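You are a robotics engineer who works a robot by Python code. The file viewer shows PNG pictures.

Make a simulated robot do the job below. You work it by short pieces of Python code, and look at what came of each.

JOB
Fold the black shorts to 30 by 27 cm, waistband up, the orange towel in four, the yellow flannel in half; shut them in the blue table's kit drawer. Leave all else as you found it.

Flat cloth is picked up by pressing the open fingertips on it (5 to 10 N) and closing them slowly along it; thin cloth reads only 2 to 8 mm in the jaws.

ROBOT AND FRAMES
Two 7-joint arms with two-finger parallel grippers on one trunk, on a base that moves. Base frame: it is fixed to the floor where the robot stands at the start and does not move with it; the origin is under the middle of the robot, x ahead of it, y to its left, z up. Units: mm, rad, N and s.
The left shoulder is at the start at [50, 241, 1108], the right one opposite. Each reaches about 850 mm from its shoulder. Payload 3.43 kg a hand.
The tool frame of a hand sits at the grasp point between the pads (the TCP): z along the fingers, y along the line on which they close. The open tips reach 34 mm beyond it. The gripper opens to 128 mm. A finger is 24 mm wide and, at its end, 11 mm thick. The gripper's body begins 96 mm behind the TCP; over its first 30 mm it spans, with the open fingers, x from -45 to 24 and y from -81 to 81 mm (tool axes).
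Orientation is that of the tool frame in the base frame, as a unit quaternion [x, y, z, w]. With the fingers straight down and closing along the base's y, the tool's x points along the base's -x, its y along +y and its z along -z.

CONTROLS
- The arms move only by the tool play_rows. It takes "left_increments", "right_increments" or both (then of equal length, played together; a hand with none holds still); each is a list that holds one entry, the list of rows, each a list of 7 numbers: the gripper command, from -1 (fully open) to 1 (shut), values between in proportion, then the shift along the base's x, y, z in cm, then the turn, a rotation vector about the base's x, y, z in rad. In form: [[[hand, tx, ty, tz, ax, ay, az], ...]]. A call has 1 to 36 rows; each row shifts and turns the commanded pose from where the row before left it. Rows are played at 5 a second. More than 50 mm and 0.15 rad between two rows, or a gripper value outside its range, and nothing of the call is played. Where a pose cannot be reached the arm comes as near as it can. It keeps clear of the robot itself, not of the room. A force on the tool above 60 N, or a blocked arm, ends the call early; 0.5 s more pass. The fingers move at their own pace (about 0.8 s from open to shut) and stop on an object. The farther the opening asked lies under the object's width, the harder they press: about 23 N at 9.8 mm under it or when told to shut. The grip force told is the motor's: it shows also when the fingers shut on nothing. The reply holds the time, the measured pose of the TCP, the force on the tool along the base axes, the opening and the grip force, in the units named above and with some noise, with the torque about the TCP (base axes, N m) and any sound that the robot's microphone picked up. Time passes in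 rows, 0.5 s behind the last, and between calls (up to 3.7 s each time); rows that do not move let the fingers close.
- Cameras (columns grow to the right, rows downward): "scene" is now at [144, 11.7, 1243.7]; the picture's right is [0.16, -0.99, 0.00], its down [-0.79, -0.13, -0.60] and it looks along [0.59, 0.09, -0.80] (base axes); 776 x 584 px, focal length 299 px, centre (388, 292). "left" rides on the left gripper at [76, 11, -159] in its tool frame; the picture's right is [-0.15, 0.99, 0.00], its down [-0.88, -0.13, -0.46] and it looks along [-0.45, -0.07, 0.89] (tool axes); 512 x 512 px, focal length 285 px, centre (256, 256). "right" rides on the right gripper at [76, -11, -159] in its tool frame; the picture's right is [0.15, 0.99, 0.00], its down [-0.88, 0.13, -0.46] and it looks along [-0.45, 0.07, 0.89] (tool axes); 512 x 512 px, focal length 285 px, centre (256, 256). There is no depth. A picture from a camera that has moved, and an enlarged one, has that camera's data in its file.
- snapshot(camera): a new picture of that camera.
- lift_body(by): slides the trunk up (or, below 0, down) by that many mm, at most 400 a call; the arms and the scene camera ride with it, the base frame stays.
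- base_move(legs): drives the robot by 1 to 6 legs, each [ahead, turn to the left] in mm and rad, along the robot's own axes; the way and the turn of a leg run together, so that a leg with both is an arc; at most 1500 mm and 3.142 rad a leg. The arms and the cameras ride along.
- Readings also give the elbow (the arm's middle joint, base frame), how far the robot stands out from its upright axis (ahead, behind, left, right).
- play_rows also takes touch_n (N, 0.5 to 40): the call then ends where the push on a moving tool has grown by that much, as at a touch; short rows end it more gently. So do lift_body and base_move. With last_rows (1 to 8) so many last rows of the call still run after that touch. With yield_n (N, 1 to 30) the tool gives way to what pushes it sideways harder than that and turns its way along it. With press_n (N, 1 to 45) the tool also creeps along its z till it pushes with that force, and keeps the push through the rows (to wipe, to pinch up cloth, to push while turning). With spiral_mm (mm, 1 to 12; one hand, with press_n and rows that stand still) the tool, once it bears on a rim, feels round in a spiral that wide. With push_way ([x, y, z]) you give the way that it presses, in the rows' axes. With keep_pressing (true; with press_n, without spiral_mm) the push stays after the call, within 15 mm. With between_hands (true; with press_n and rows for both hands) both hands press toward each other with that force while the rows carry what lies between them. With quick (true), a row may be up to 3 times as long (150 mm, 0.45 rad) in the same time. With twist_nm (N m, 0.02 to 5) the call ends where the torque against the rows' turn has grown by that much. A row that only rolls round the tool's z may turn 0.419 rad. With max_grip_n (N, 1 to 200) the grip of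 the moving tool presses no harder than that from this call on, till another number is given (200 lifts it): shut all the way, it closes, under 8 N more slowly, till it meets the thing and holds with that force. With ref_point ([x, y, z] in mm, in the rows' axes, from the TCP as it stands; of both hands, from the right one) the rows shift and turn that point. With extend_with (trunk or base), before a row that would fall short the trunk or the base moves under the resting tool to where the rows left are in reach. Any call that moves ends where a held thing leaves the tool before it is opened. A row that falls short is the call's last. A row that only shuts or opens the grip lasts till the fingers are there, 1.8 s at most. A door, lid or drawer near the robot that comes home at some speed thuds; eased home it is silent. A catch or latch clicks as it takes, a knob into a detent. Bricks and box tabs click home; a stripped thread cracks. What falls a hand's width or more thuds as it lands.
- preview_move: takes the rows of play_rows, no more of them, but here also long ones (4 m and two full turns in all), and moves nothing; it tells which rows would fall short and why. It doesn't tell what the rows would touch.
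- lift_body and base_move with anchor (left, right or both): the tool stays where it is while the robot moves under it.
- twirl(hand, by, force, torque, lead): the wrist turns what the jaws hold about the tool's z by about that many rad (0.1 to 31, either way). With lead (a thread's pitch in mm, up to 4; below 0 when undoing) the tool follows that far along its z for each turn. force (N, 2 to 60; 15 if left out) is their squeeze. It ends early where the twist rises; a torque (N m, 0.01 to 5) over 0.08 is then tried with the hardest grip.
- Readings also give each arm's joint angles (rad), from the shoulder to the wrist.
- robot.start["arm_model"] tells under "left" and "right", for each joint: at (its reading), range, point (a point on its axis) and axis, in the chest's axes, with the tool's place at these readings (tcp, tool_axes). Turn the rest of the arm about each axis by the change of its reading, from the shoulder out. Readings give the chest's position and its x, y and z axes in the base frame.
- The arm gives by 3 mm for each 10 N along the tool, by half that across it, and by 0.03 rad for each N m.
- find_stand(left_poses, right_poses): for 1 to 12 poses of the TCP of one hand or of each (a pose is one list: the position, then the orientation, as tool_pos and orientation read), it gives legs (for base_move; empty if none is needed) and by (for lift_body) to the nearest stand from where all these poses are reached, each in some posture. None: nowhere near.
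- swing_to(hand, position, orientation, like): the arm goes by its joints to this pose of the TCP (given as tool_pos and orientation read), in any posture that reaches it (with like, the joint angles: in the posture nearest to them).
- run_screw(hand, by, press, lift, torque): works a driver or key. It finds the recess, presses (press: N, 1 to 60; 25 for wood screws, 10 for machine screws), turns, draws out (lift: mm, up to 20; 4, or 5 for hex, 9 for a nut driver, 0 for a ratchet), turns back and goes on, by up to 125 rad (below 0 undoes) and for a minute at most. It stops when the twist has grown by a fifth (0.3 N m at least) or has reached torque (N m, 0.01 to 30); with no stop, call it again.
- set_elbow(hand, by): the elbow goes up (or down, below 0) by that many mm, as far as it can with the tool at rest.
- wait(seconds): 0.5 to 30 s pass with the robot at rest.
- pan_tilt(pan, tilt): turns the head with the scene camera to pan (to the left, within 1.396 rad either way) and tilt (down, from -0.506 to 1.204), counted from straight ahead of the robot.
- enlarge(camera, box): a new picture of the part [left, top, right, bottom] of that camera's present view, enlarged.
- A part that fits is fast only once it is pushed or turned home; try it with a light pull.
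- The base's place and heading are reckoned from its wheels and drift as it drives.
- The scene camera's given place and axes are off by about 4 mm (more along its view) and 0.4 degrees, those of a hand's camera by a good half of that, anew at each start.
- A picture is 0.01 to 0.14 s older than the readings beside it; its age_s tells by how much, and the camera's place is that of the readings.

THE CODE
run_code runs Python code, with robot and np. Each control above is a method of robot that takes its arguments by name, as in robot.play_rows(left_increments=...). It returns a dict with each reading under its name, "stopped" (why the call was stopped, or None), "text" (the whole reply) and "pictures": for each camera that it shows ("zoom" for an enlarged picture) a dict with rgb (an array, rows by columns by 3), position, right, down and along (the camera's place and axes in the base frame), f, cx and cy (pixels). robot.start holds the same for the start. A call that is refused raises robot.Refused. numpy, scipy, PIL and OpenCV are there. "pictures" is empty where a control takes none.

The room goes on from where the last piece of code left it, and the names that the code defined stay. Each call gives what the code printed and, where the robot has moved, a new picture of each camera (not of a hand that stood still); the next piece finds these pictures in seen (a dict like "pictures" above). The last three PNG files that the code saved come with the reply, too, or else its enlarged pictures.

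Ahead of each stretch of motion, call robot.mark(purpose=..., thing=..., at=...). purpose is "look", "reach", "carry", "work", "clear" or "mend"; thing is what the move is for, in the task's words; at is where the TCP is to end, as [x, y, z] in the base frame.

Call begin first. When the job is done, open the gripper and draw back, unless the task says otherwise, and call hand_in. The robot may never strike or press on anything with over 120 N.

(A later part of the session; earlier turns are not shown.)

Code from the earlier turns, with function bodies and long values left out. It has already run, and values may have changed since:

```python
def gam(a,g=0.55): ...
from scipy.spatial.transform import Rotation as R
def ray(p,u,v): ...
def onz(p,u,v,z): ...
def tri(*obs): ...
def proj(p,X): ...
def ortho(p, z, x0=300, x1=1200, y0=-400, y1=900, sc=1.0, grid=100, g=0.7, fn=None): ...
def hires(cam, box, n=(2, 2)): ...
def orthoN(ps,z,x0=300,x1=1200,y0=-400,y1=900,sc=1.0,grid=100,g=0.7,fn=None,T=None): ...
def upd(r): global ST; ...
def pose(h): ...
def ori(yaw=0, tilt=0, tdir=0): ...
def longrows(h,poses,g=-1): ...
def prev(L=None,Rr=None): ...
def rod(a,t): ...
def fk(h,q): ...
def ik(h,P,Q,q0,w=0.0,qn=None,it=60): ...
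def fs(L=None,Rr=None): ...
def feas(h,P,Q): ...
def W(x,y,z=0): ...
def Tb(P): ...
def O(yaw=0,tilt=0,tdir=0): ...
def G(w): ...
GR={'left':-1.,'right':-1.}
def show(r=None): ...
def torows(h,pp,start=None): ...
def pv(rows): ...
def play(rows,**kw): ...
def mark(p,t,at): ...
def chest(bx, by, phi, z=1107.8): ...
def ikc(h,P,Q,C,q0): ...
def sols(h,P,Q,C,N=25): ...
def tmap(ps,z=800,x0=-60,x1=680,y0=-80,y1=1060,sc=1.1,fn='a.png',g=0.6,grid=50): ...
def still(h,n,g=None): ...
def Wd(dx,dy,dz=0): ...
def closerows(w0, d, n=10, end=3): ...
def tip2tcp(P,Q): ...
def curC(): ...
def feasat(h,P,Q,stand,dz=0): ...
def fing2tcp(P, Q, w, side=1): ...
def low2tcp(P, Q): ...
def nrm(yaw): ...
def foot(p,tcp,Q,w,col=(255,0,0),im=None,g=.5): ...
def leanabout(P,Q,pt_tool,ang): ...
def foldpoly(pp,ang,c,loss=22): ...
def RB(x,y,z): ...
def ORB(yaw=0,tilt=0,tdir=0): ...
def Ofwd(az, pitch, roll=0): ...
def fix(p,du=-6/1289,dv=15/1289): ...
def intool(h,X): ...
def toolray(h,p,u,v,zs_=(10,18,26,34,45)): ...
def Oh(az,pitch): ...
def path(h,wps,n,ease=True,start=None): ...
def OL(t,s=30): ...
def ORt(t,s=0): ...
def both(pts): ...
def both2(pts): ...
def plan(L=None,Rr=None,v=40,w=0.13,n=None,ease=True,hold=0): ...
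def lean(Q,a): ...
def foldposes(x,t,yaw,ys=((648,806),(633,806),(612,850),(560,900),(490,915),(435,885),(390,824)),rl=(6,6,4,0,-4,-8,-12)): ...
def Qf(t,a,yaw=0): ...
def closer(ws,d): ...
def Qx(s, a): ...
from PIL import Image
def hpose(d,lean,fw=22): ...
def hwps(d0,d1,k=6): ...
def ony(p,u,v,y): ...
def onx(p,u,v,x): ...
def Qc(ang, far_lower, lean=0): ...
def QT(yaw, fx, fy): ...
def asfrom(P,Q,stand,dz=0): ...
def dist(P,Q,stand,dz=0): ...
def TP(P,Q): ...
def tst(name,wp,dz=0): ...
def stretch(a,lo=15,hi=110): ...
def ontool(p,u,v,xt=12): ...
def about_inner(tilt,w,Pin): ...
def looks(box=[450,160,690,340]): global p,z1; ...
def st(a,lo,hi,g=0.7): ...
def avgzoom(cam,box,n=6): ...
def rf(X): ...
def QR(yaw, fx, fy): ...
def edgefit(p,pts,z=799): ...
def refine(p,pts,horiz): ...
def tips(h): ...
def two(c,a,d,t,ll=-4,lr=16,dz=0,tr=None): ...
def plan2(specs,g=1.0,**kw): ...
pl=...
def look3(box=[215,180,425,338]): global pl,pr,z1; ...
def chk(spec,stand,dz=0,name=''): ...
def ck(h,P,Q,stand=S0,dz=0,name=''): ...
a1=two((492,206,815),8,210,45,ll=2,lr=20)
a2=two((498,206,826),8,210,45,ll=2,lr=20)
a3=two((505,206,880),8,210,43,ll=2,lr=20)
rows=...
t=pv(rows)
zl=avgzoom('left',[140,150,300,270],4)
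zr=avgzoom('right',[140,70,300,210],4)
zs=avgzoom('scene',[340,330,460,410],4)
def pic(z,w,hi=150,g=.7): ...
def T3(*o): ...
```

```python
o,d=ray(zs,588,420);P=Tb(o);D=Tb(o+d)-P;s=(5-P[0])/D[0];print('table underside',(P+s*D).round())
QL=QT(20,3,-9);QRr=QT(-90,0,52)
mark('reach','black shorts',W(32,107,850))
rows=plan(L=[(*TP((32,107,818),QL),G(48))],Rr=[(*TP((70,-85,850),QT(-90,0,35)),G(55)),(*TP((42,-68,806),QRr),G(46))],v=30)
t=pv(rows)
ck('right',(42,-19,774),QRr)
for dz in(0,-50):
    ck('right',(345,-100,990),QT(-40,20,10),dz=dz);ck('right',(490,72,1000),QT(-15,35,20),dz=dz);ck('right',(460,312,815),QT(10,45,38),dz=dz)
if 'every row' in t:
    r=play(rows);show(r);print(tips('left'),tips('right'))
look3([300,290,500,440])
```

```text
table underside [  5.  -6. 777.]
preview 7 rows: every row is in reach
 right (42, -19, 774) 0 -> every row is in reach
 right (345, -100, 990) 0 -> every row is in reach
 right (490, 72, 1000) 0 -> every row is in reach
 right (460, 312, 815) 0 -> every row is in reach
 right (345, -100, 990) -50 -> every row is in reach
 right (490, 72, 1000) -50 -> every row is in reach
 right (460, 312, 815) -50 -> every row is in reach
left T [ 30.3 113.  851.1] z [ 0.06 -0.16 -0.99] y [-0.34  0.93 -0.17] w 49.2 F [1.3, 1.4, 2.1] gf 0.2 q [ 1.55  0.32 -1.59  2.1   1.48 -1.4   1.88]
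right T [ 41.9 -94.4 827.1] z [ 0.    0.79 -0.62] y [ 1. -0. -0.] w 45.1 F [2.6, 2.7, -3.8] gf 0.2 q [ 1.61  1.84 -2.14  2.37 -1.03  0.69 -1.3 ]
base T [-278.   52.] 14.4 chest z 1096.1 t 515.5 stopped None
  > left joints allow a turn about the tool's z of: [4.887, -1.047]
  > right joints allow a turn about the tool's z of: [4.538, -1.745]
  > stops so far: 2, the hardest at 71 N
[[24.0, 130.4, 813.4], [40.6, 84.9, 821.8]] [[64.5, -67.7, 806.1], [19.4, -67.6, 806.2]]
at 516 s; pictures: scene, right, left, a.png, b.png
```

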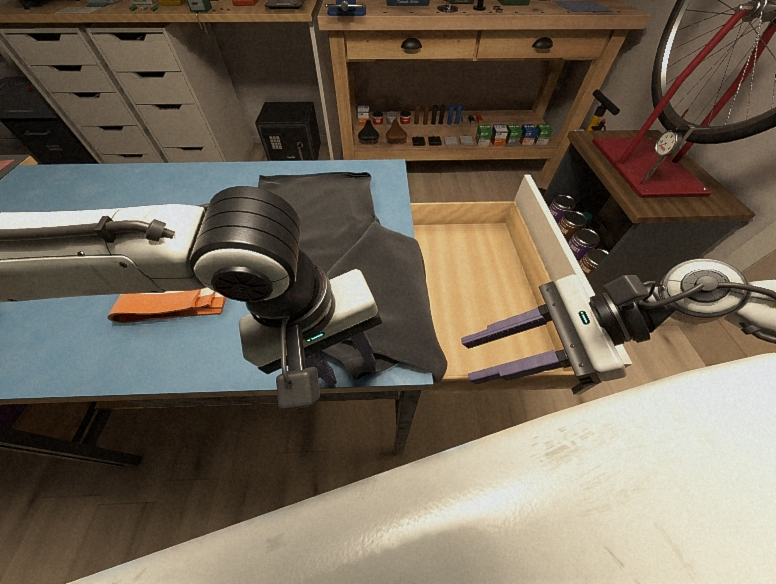

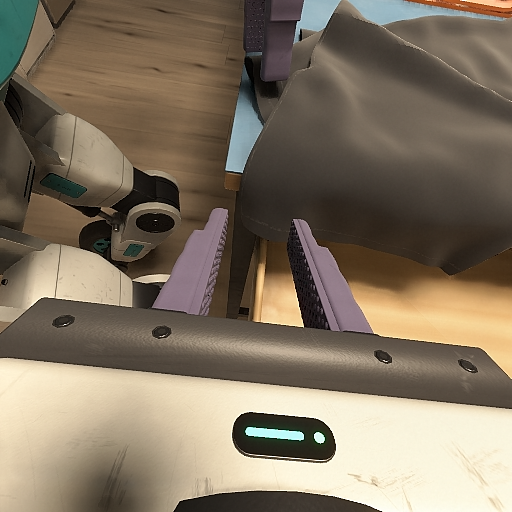

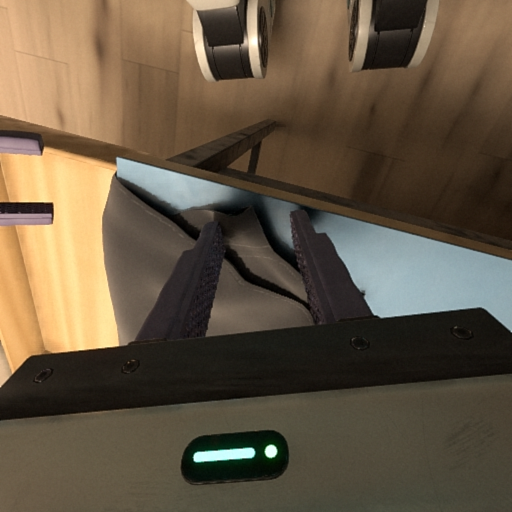

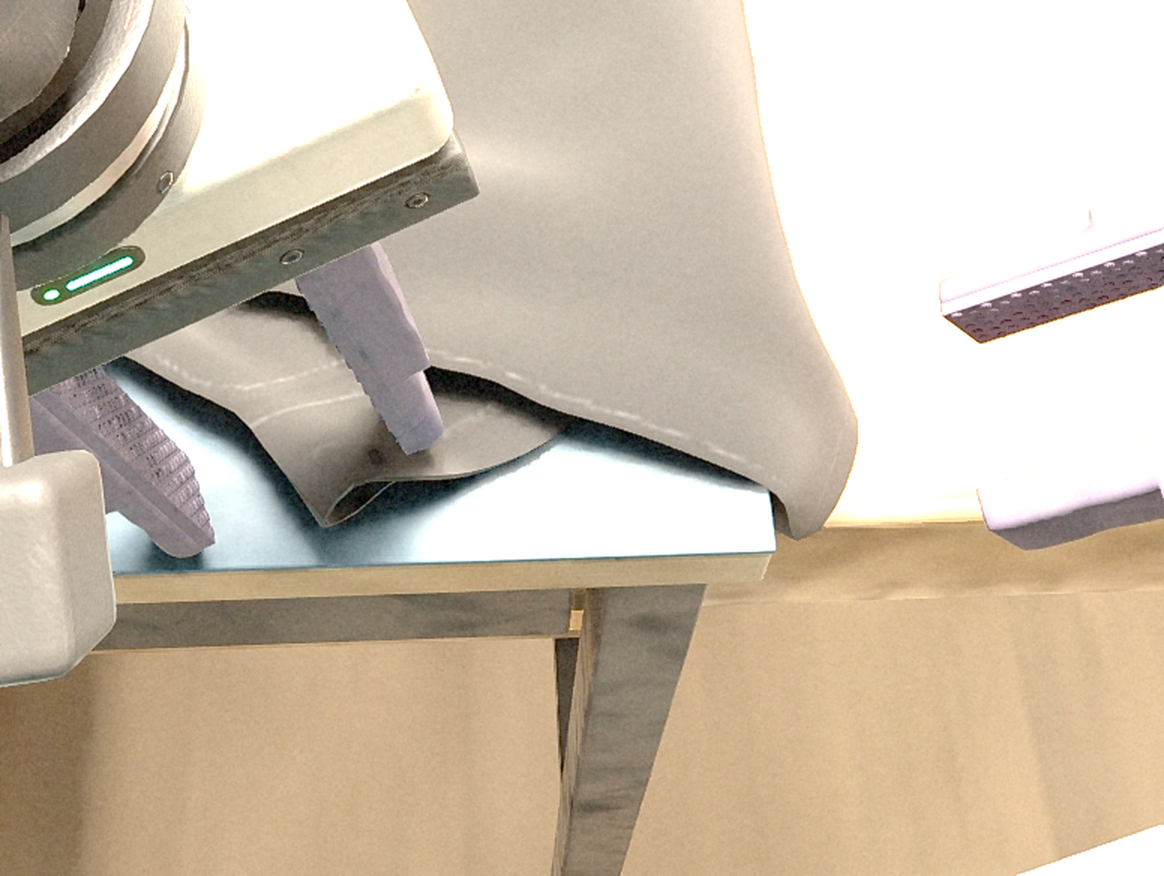

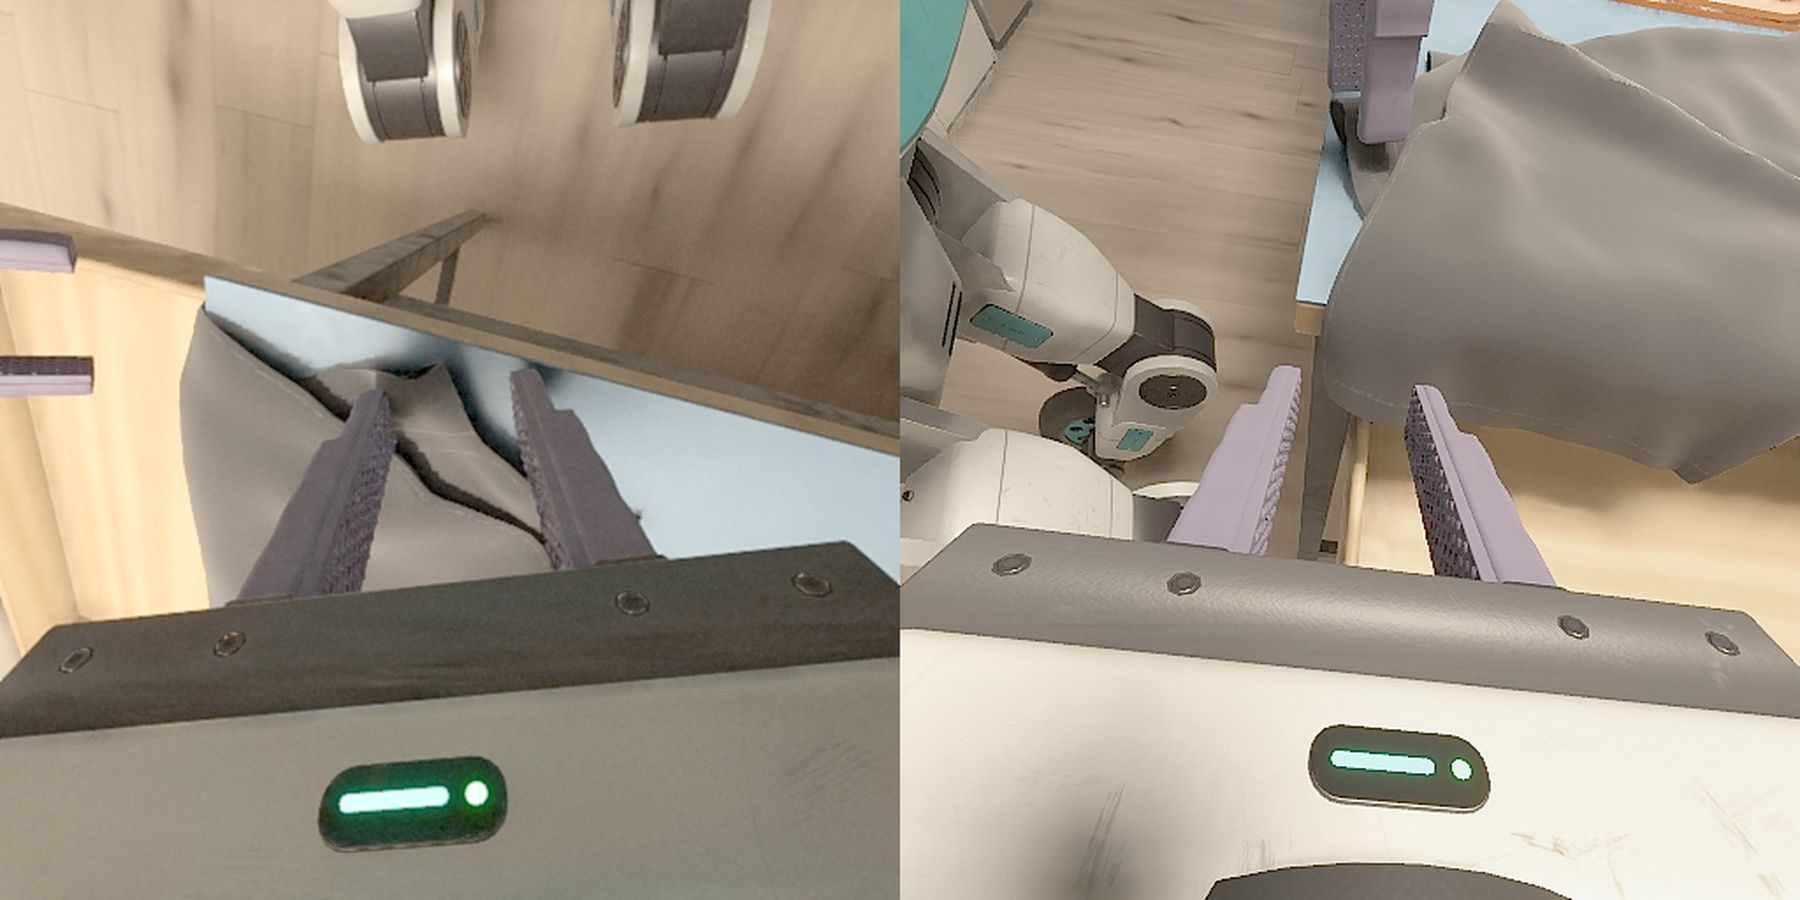

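```python
mark('mend','black shorts',W(36,97,835))
g=GR['left']
rows=[[g,0,0,-0.8,0,0,0]]+still('left',5)+closer([40,32,24,16,8],(4,-11))
r=play({'left':rows},press_n=7);show(r);print(tips('left'))
rows=plan(L=[(*TP((42,104,825),QT(18,2,-11)),1.0),(*TP((58,150,850),QT(10,0,-15)),1.0)],Rr=[(*TP((42,-48,793),QRr),G(46)),(*TP((42,-30,781),QRr),G(46))],v=20)
r=play(rows);show(r);print(tips('right'))
look3([280,290,500,440])
```

```text
left T [ 34.8 100.6 838.2] z [ 0.05 -0.16 -0.99] y [-0.34  0.93 -0.17] w 3.6 F [1.6, 1.3, 6.8] gf 23.2 q [ 1.52  0.27 -1.61  2.05  1.46 -1.39  1.88]
right T [ 41.8 -94.4 827. ] z [ 0.    0.79 -0.62] y [ 1. -0. -0.] w 45.1 F [2.7, 2.7, -3.6] gf 0.1 q [ 1.61  1.84 -2.14  2.37 -1.03  0.69 -1.3 ]
base T [-278.   52.] 14.4 chest z 1096.1 t 519.5 stopped None
  > left joints allow a turn about the tool's z of: [4.887, -1.047]
  > stops so far: 2, the hardest at 71 N
[[36.0, 97.0, 804.4], [37.2, 93.6, 805.0]]
left T [ 58.1 158.8 881.4] z [ 0.   -0.26 -0.97] y [-0.17  0.95 -0.25] w 2.9 F [0.4, 0.4, 1.7] gf 23.3 q [ 1.52  0.52 -1.49  2.04  1.64 -1.39  1.43]
right T [ 42.4 -57.1 801.7] z [-0.01  0.79 -0.62] y [ 1.    0.01 -0.  ] w 45.1 F [1.4, 2.0, -1.6] gf 0.1 q [ 1.54  1.63 -2.21  2.35 -1.1   0.46 -1.24]
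base T [-278.   52.] 14.3 chest z 1099.7 t 521.2 stopped None
  > left joints allow a turn about the tool's z of: [4.363, -1.571]
  > right joints allow a turn about the tool's z of: [4.189, -1.745]
  > stops so far: 2, the hardest at 71 N
[[64.7, -30.2, 780.7], [19.6, -30.4, 780.9]]
at 521 s; pictures: scene, right, left, a.png, b.png
```

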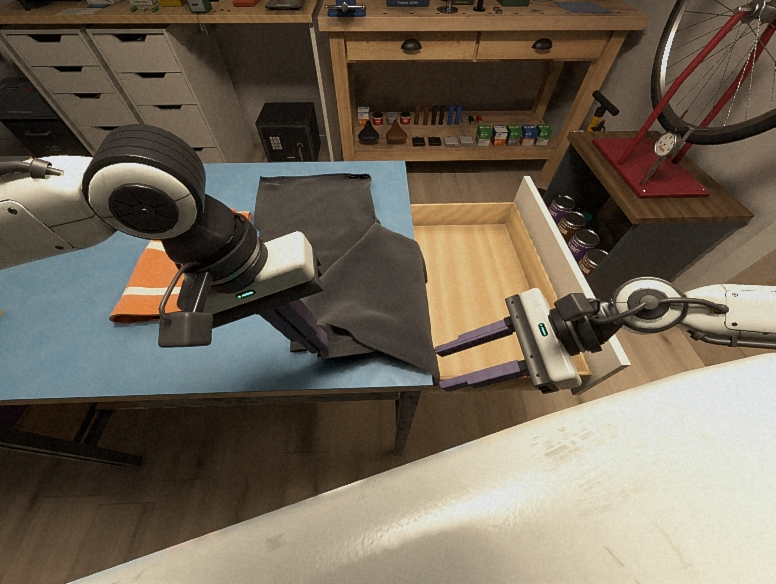

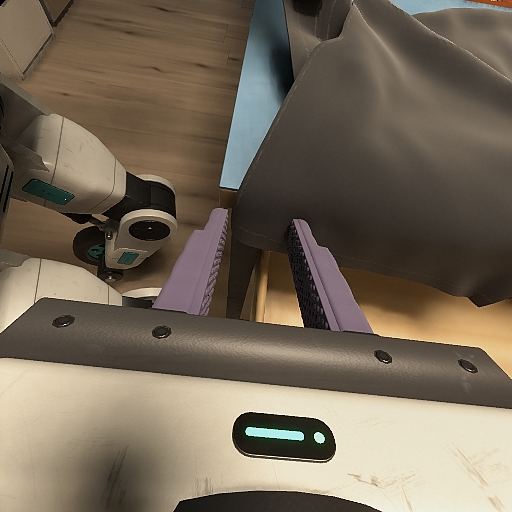

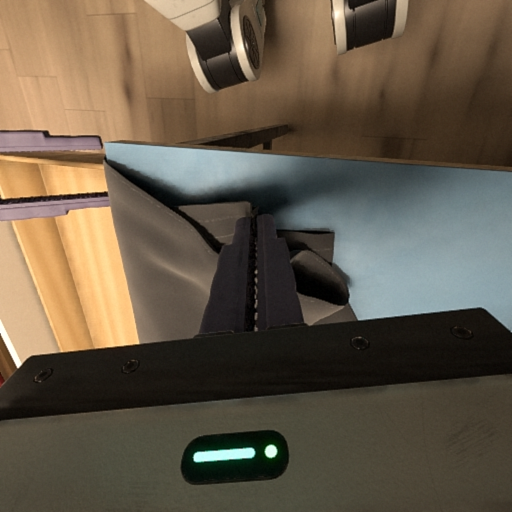

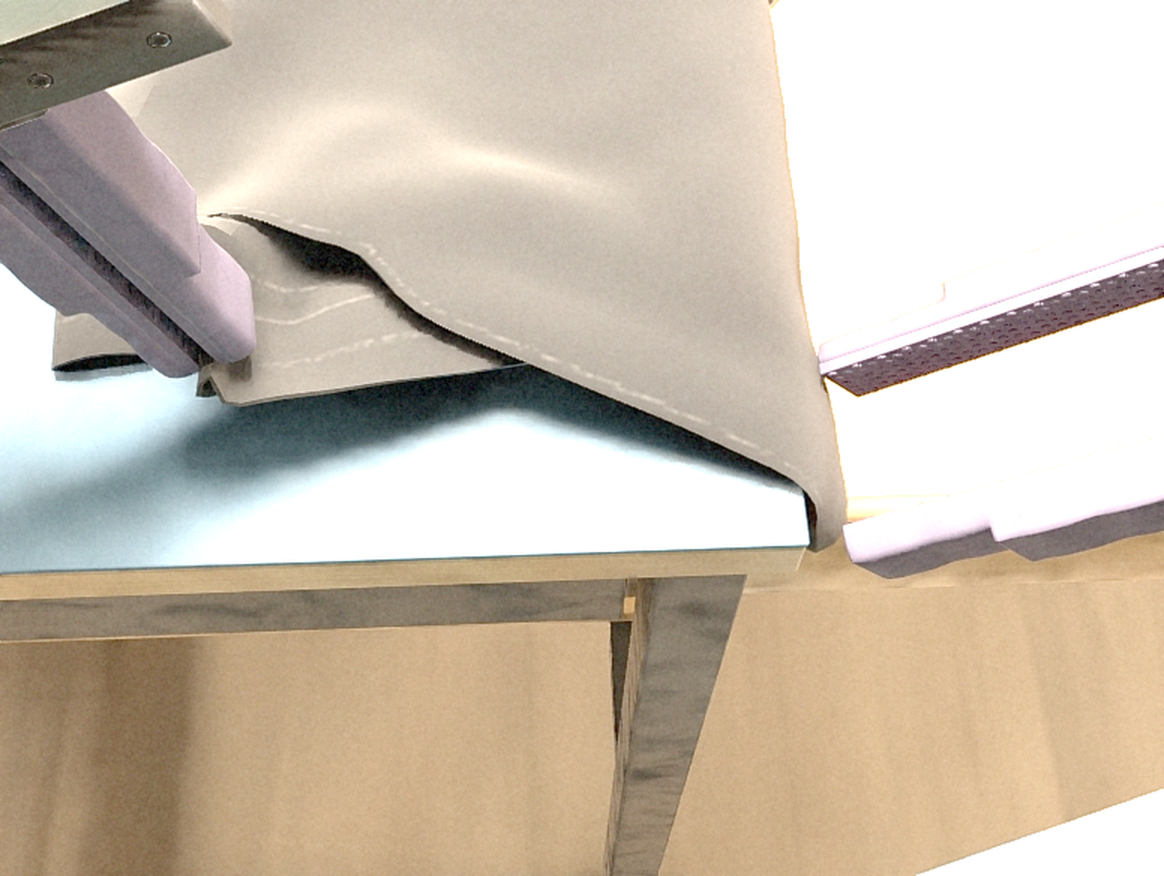

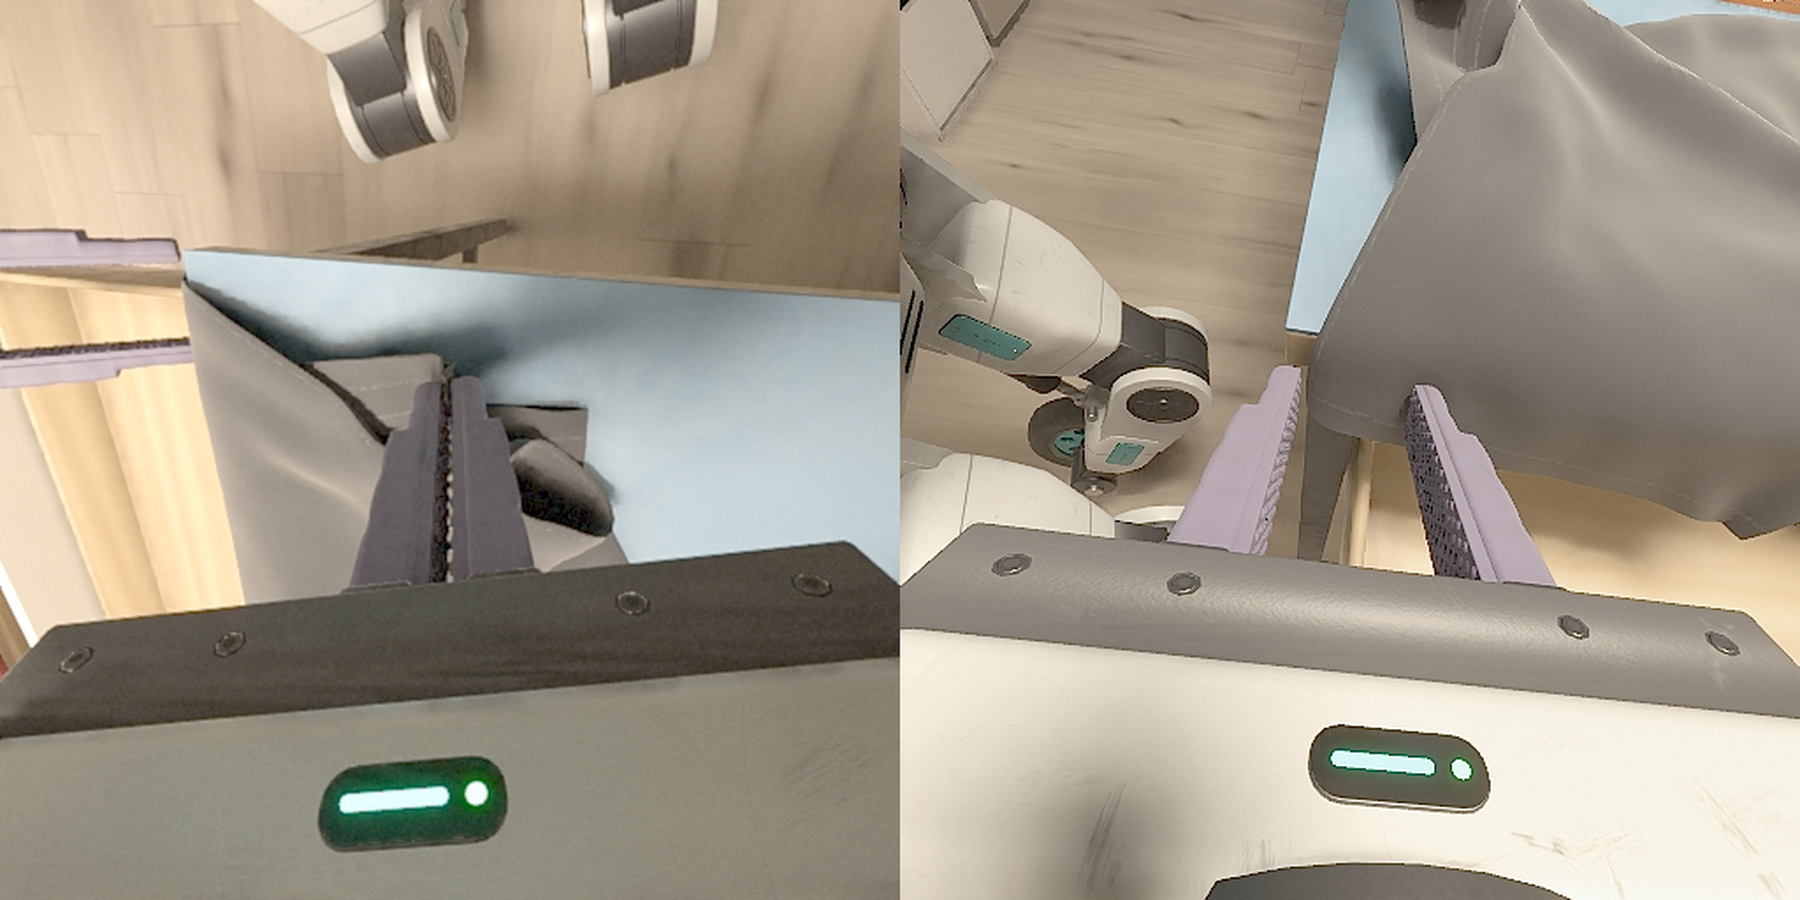

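```python
mark('mend','black shorts',W(45,-45,795))
Q2=R.from_euler('z',np.radians(-8))*QRr
rows=plan(Rr=[(*TP((43,-23,779),Q2),G(44))],n=3)
t=pv(rows)
if 'every row' in t:
    r=play(rows)
    rows=still('right',4)+closer([37,30,23,16,8],(10,0))
    r=play({'right':rows},press_n=6,push_way=[float(x) for x in Wd(0,1)]);show(r);print(tips('right'))
look3([360,310,500,415])
```

```text
preview 3 rows: every row is in reach
left T [ 58.  158.5 881.3] z [ 0.   -0.26 -0.97] y [-0.17  0.95 -0.25] w 2.9 F [0.6, 0.5, 1.8] gf 23.0 q [ 1.52  0.52 -1.49  2.04  1.64 -1.39  1.43]
right T [ 48.  -48.  799.6] z [ 0.11  0.78 -0.62] y [ 0.99 -0.14  0.  ] w 3.8 F [0.0, -7.1, -0.7] gf 23.4 q [ 1.46  1.63 -2.19  2.43 -1.48  0.28 -0.8 ]
base T [-278.   52.] 14.3 chest z 1099.7 t 525.7 stopped None
  > right joints allow a turn about the tool's z of: [3.84, -2.094]
  > stops so far: 2, the hardest at 71 N
[[53.8, -21.8, 778.6], [50.0, -21.3, 778.6]]
at 526 s; pictures: scene, right, a.png, b.png
```

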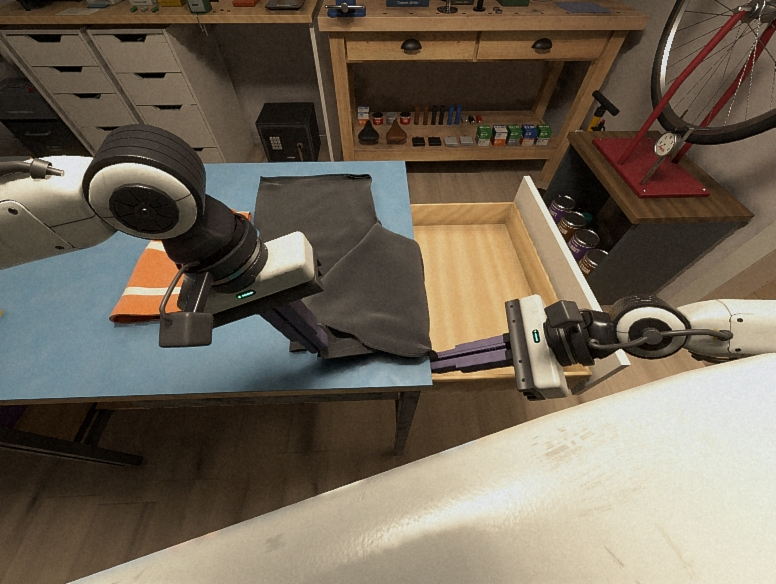

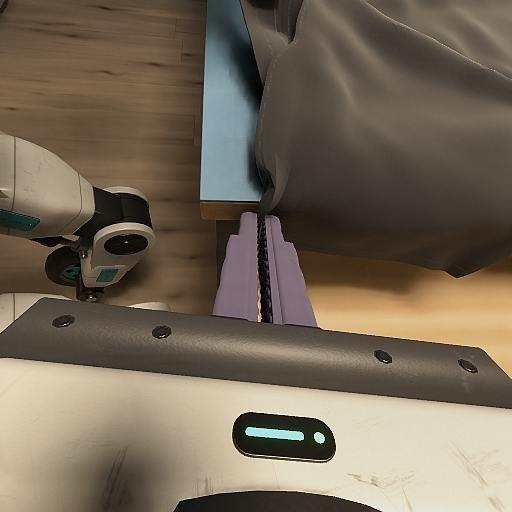

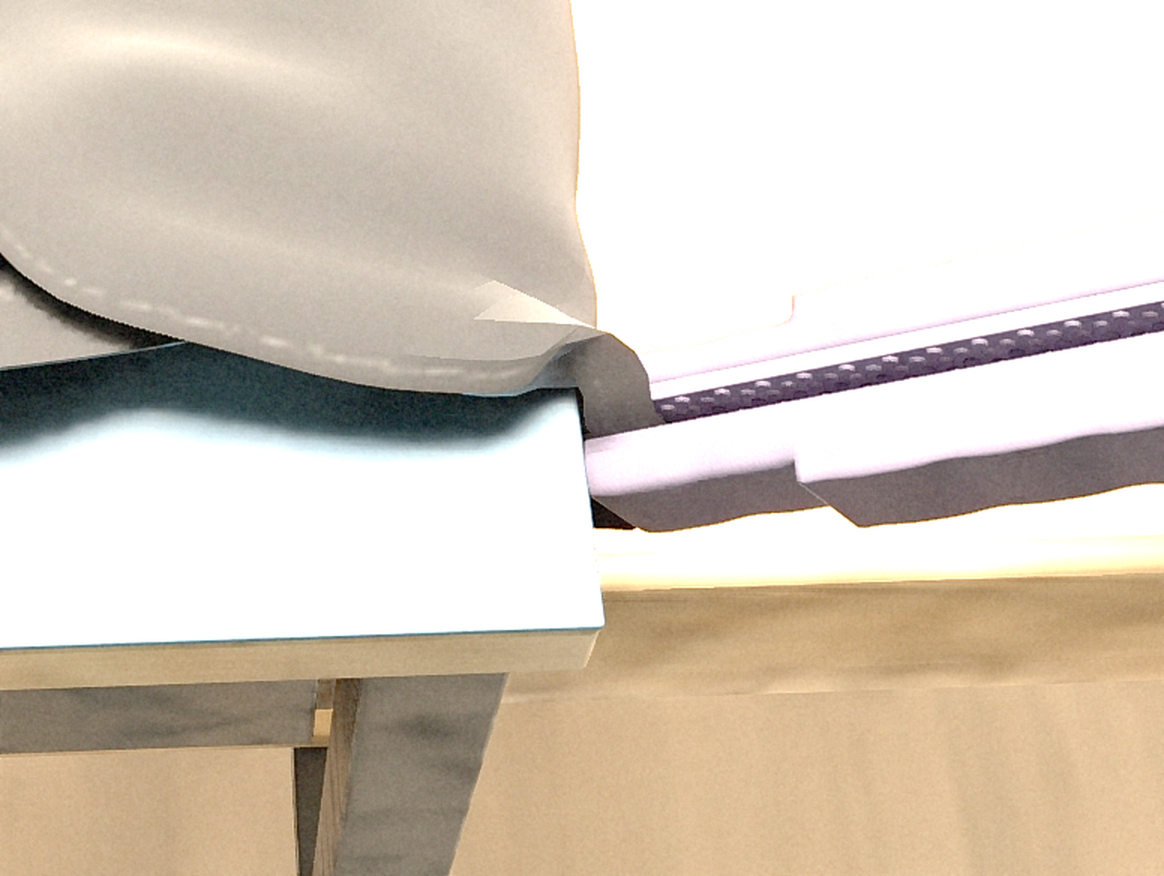

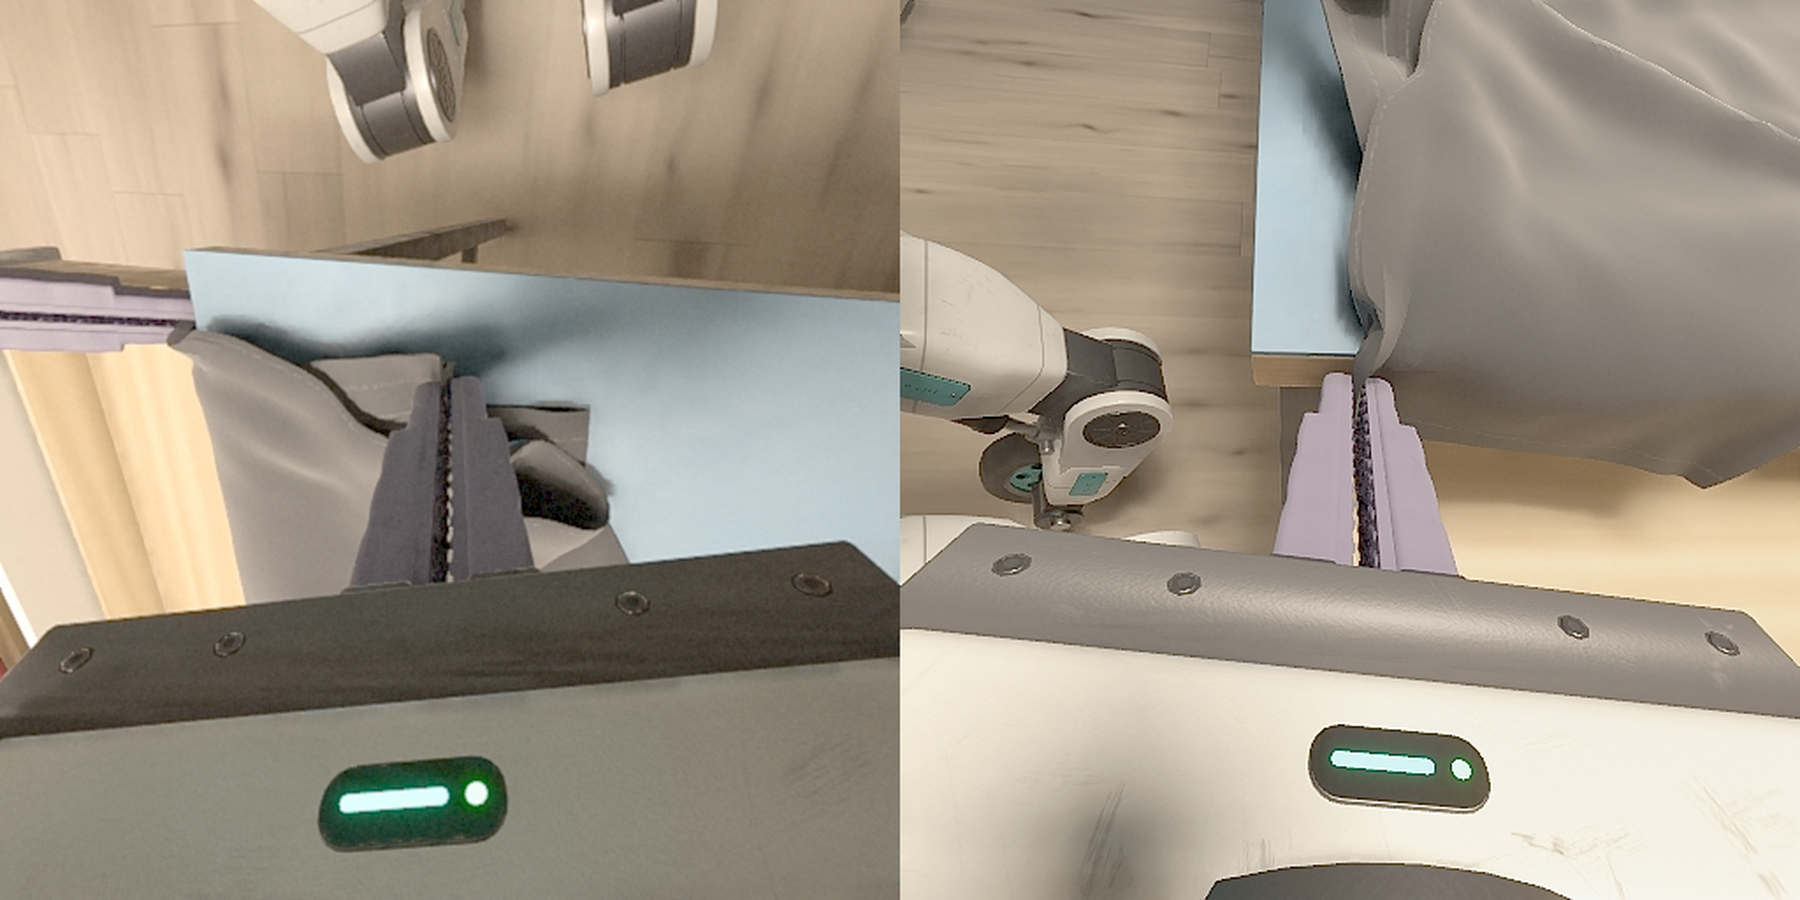

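```python
z2=avgzoom('scene',[240,160,450,370],5)
_=tmap([fix(z2)],z=803,x0=0,x1=600,y0=-80,y1=380,sc=1.8,fn='a.png',g=0.5)
print([Tb(onz(fix(zs),601,389,799)).round()])
```

```text
[array([ 10.,  -9., 799.])]
at 526 s; pictures: a.png
```

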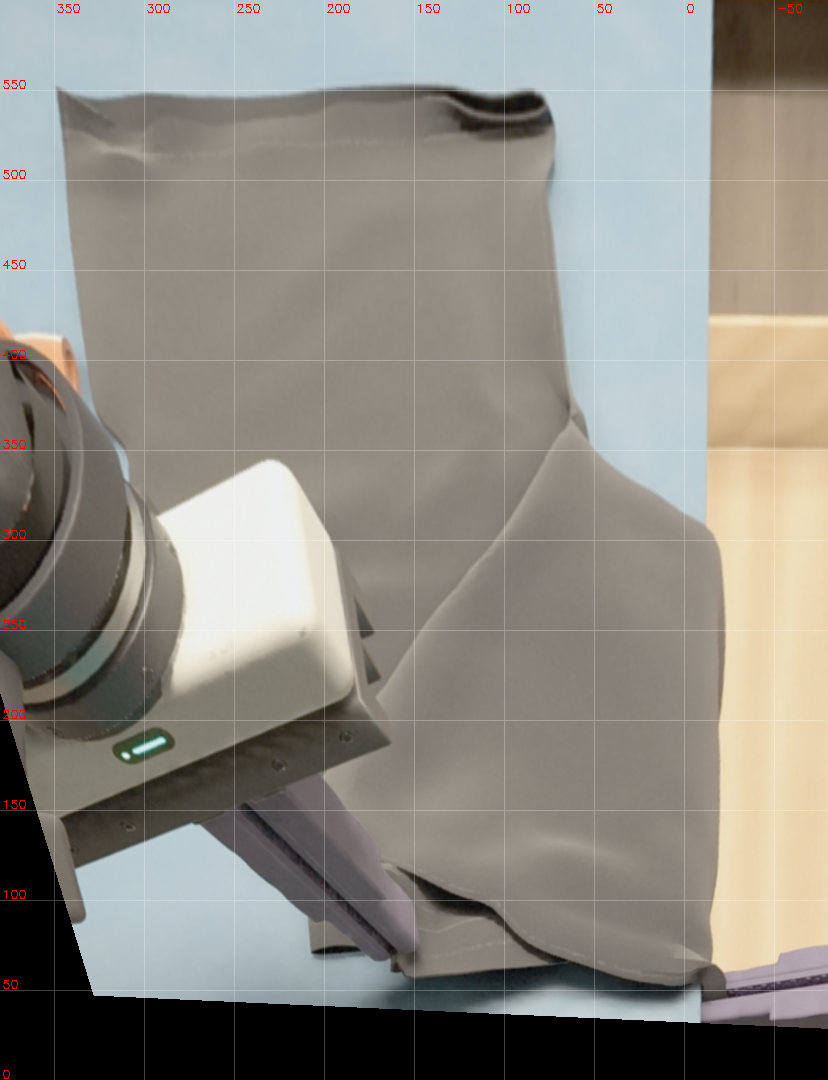

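```python
mark('mend','black shorts',W(440,-25,1100))
Rw=[(*TP((54,-38,785),Q2),1.0,0.06),(*TP((115,-75,875),QT(-88,5,35)),1.0,0.3),(*TP((290,-105,1005),QT(-68,12,18)),1.0,0.68),(*TP((440,-25,1068),QT(-40,30,15)),1.0,1.0)]
Lw=[(*TP((60,152,850),QT(10,0,-15)),1.0,0.3),(*TP((70,165,852),QT(10,0,-14)),1.0,0.68),(*TP((98,170,862),QT(10,2,-12)),1.0,1.0)]
rows=plan(L=Lw,Rr=Rw,v=32)
t=pv(rows)
if 'every row' in t:
    r=play(rows);show(r)
look3([220,60,560,420])
```

```text
preview 25 rows: every row is in reach
left T [ 96.7 177.7 894.9] z [ 0.03 -0.22 -0.98] y [-0.17  0.96 -0.22] w 2.9 F [2.6, 0.6, 4.2] gf 22.8 q [ 1.56  0.5  -1.47  1.91  1.65 -1.45  1.33]
right T [ 423.7  -29.9 1096.4] z [ 0.48  0.23 -0.84] y [0.51 0.71 0.49] w 3.8 F [-0.7, -0.1, -3.9] gf 23.5 q [ 1.93  0.67 -1.52  1.22 -1.61  1.4  -1.62]
base T [-278.   52.] 14.3 chest z 1098.8 t 531.3 stopped None
  > left joints allow a turn about the tool's z of: [4.189, -2.269]
  > right joints allow a turn about the tool's z of: [4.538, -1.222]
  > stops so far: 2, the hardest at 71 N
at 532 s; pictures: scene, right, left, a.png, b.png
```

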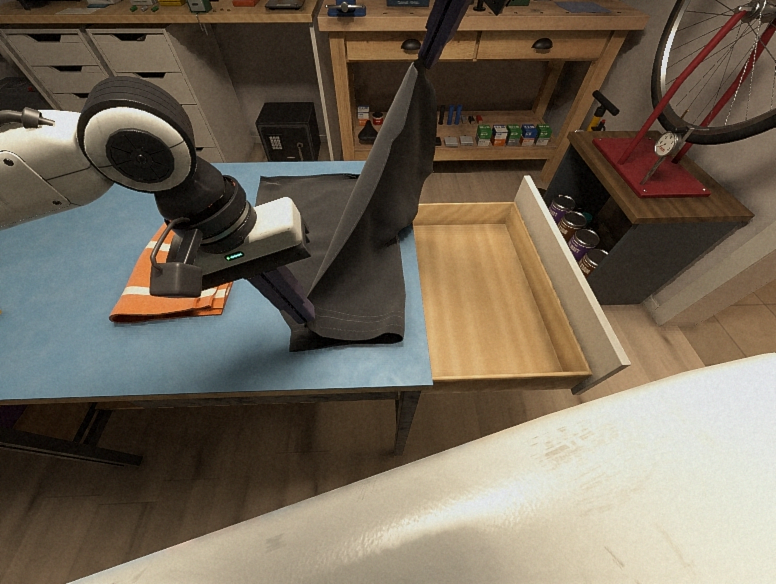

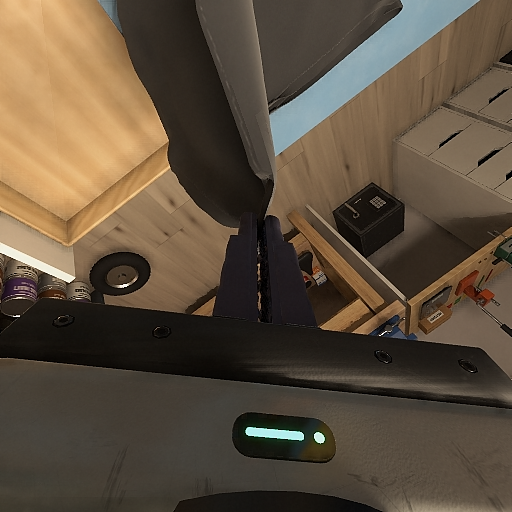

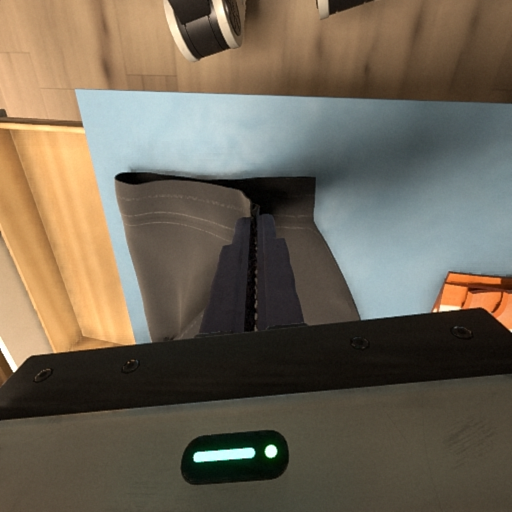

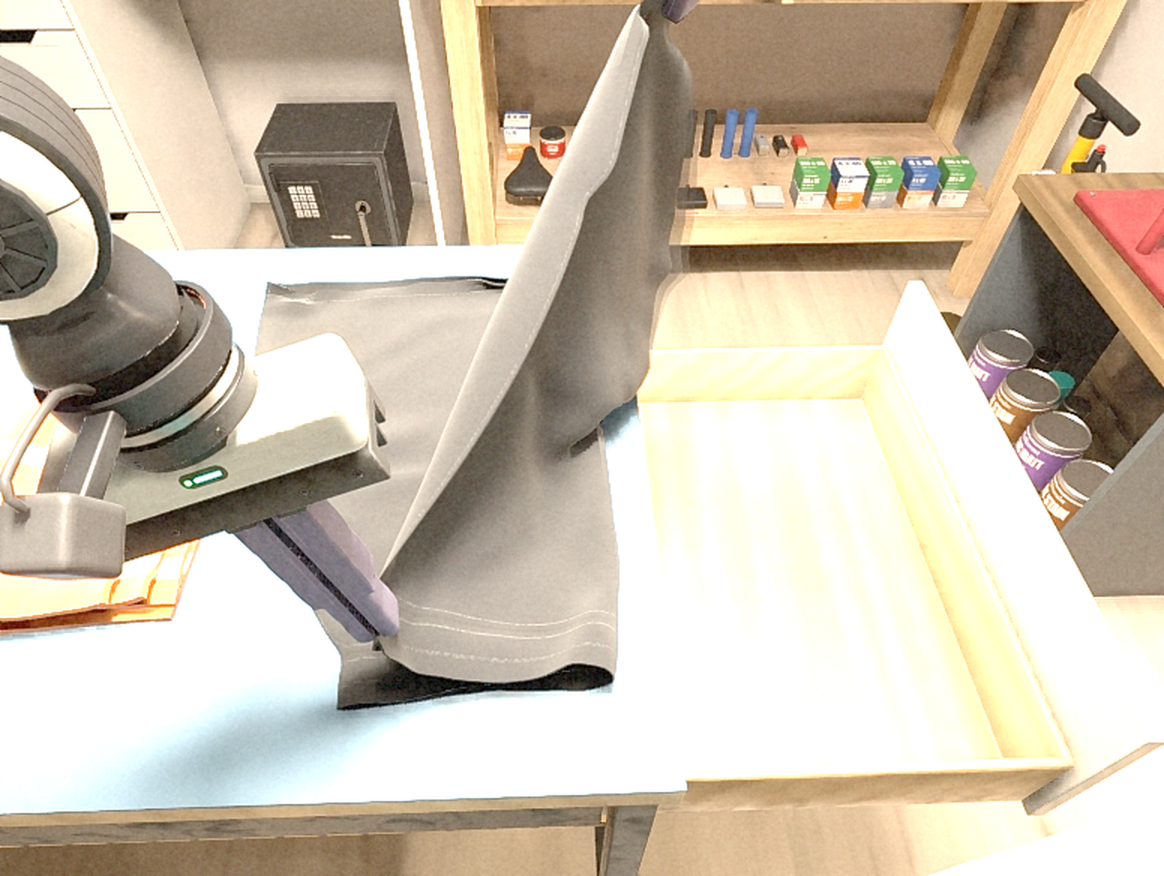

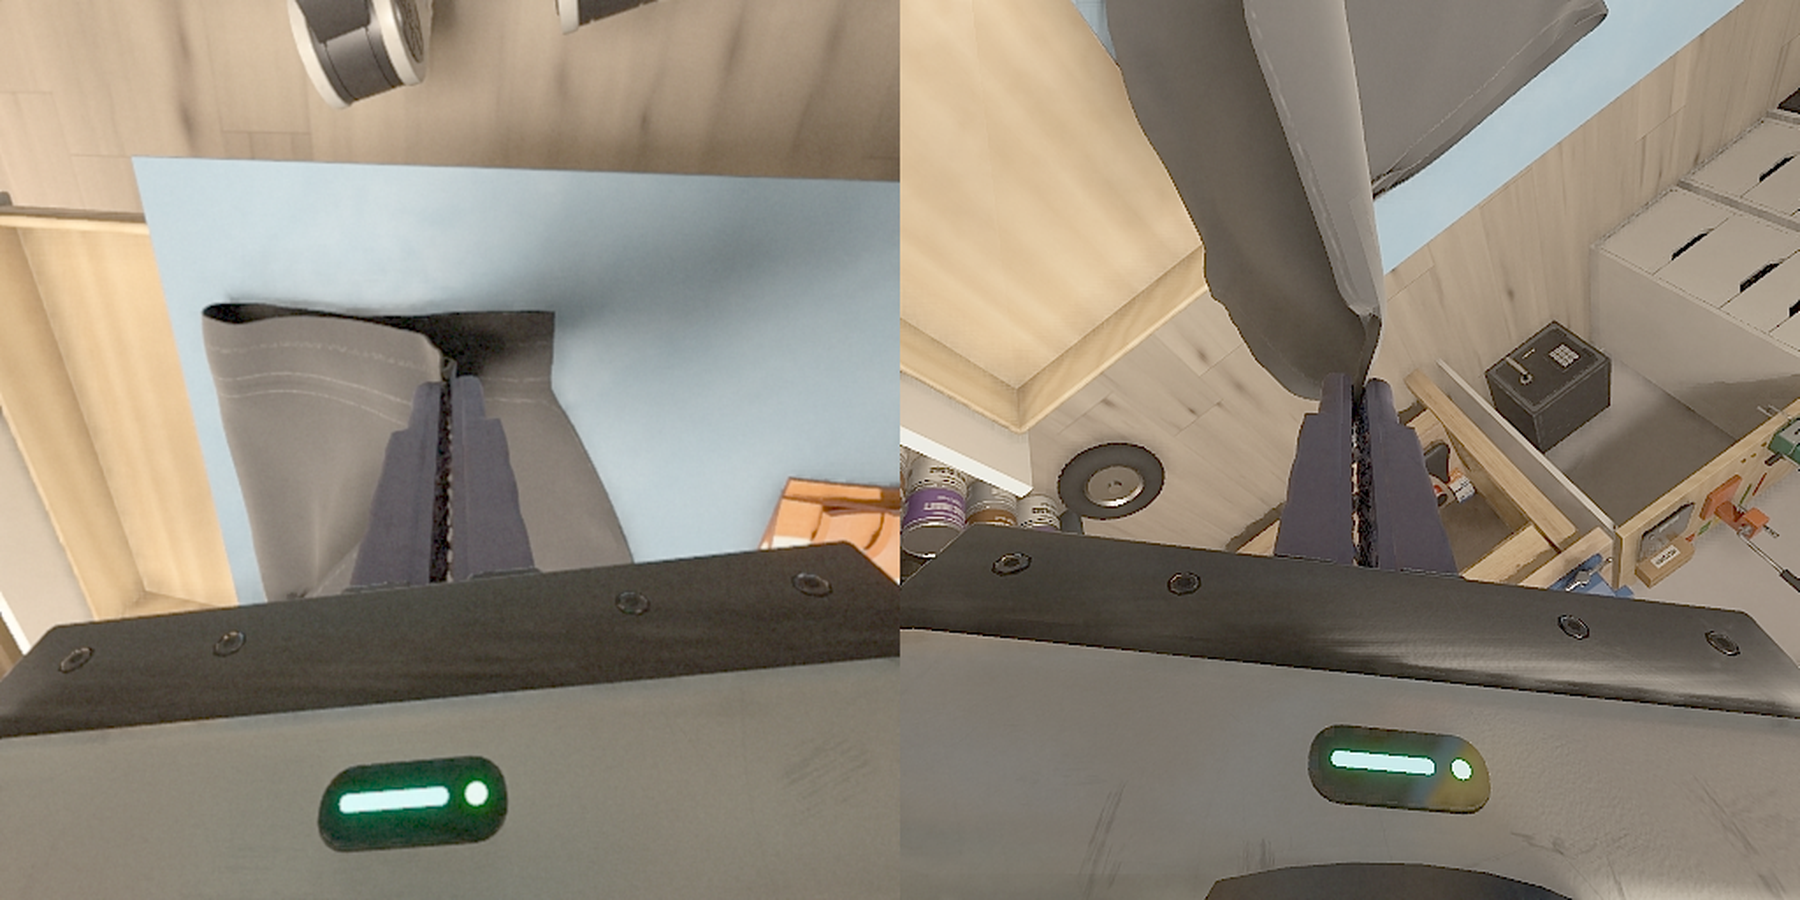

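```python
print([Tb(onz(pl,*uv,804)).round() for uv in((315,177),(116,175))])
mark('mend','black shorts',W(500,250,940))
r=upd(robot.base_move(legs=[[0,0.28]],anchor='both'));show(r)
Rw=[(*TP((505,70,1050),QT(-22,40,20)),1.0,0.38),(*TP((530,170,995),QT(-8,44,26)),1.0,0.7),(*TP((528,255,925),QT(2,46,30)),1.0,1.0)]
Lw=[(*TP((118,175,860),QT(10,2,-12)),1.0,0.38),(*TP((112,186,845),QT(10,2,-12)),1.0,0.7),(*TP((98,195,828),QT(8,2,-12)),1.0,1.0)]
rows=plan(L=Lw,Rr=Rw,v=28)
t=pv(rows)
if 'every row' in t:
    r=play(rows);show(r)
look3([300,110,640,400])
```

```text
[array([ 70., 208., 804.]), array([ 83.,  18., 804.])]
left T [ 96.3 179.8 894.6] z [ 0.03 -0.21 -0.98] y [-0.18  0.96 -0.21] w 2.9 F [0.4, 0.2, 2.9] gf 23.3 q [ 1.57  0.13 -1.48  1.62  1.67 -1.46  1.13]
right T [ 424.3  -26.1 1096.6] z [ 0.48  0.23 -0.84] y [0.5  0.71 0.49] w 3.8 F [0.0, 0.5, -3.6] gf 22.8 q [ 2.02  1.14 -1.54  1.54 -1.66  1.52 -1.52]
base T [-278.   51.] 31.1 chest z 1099.2 t 535.8 stopped None
  > stops so far: 2, the hardest at 71 N
preview 18 rows: every row is in reach
left T [ 96.7 202.4 861.3] z [ 0.04 -0.21 -0.98] y [-0.14  0.97 -0.21] w 2.9 F [1.7, 2.1, 3.9] gf 23.4 q [ 1.5   0.19 -1.52  1.63  1.61 -1.43  1.03]
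right T [504.4 242.7 946.8] z [ 0.67  0.37 -0.64] y [-0.18  0.92  0.35] w 3.8 F [0.1, -0.6, -3.8] gf 22.8 q [ 1.63  0.53 -1.7   1.12 -2.11  0.85 -1.79]
base T [-278.   51.] 31.1 chest z 1100.3 t 540.0 stopped None
  > left joints allow a turn about the tool's z of: [4.014, -1.92]
  > right joints allow a turn about the tool's z of: [5.236, -1.222]
  > stops so far: 2, the hardest at 71 N
at 541 s; pictures: scene, right, left, a.png, b.png
```

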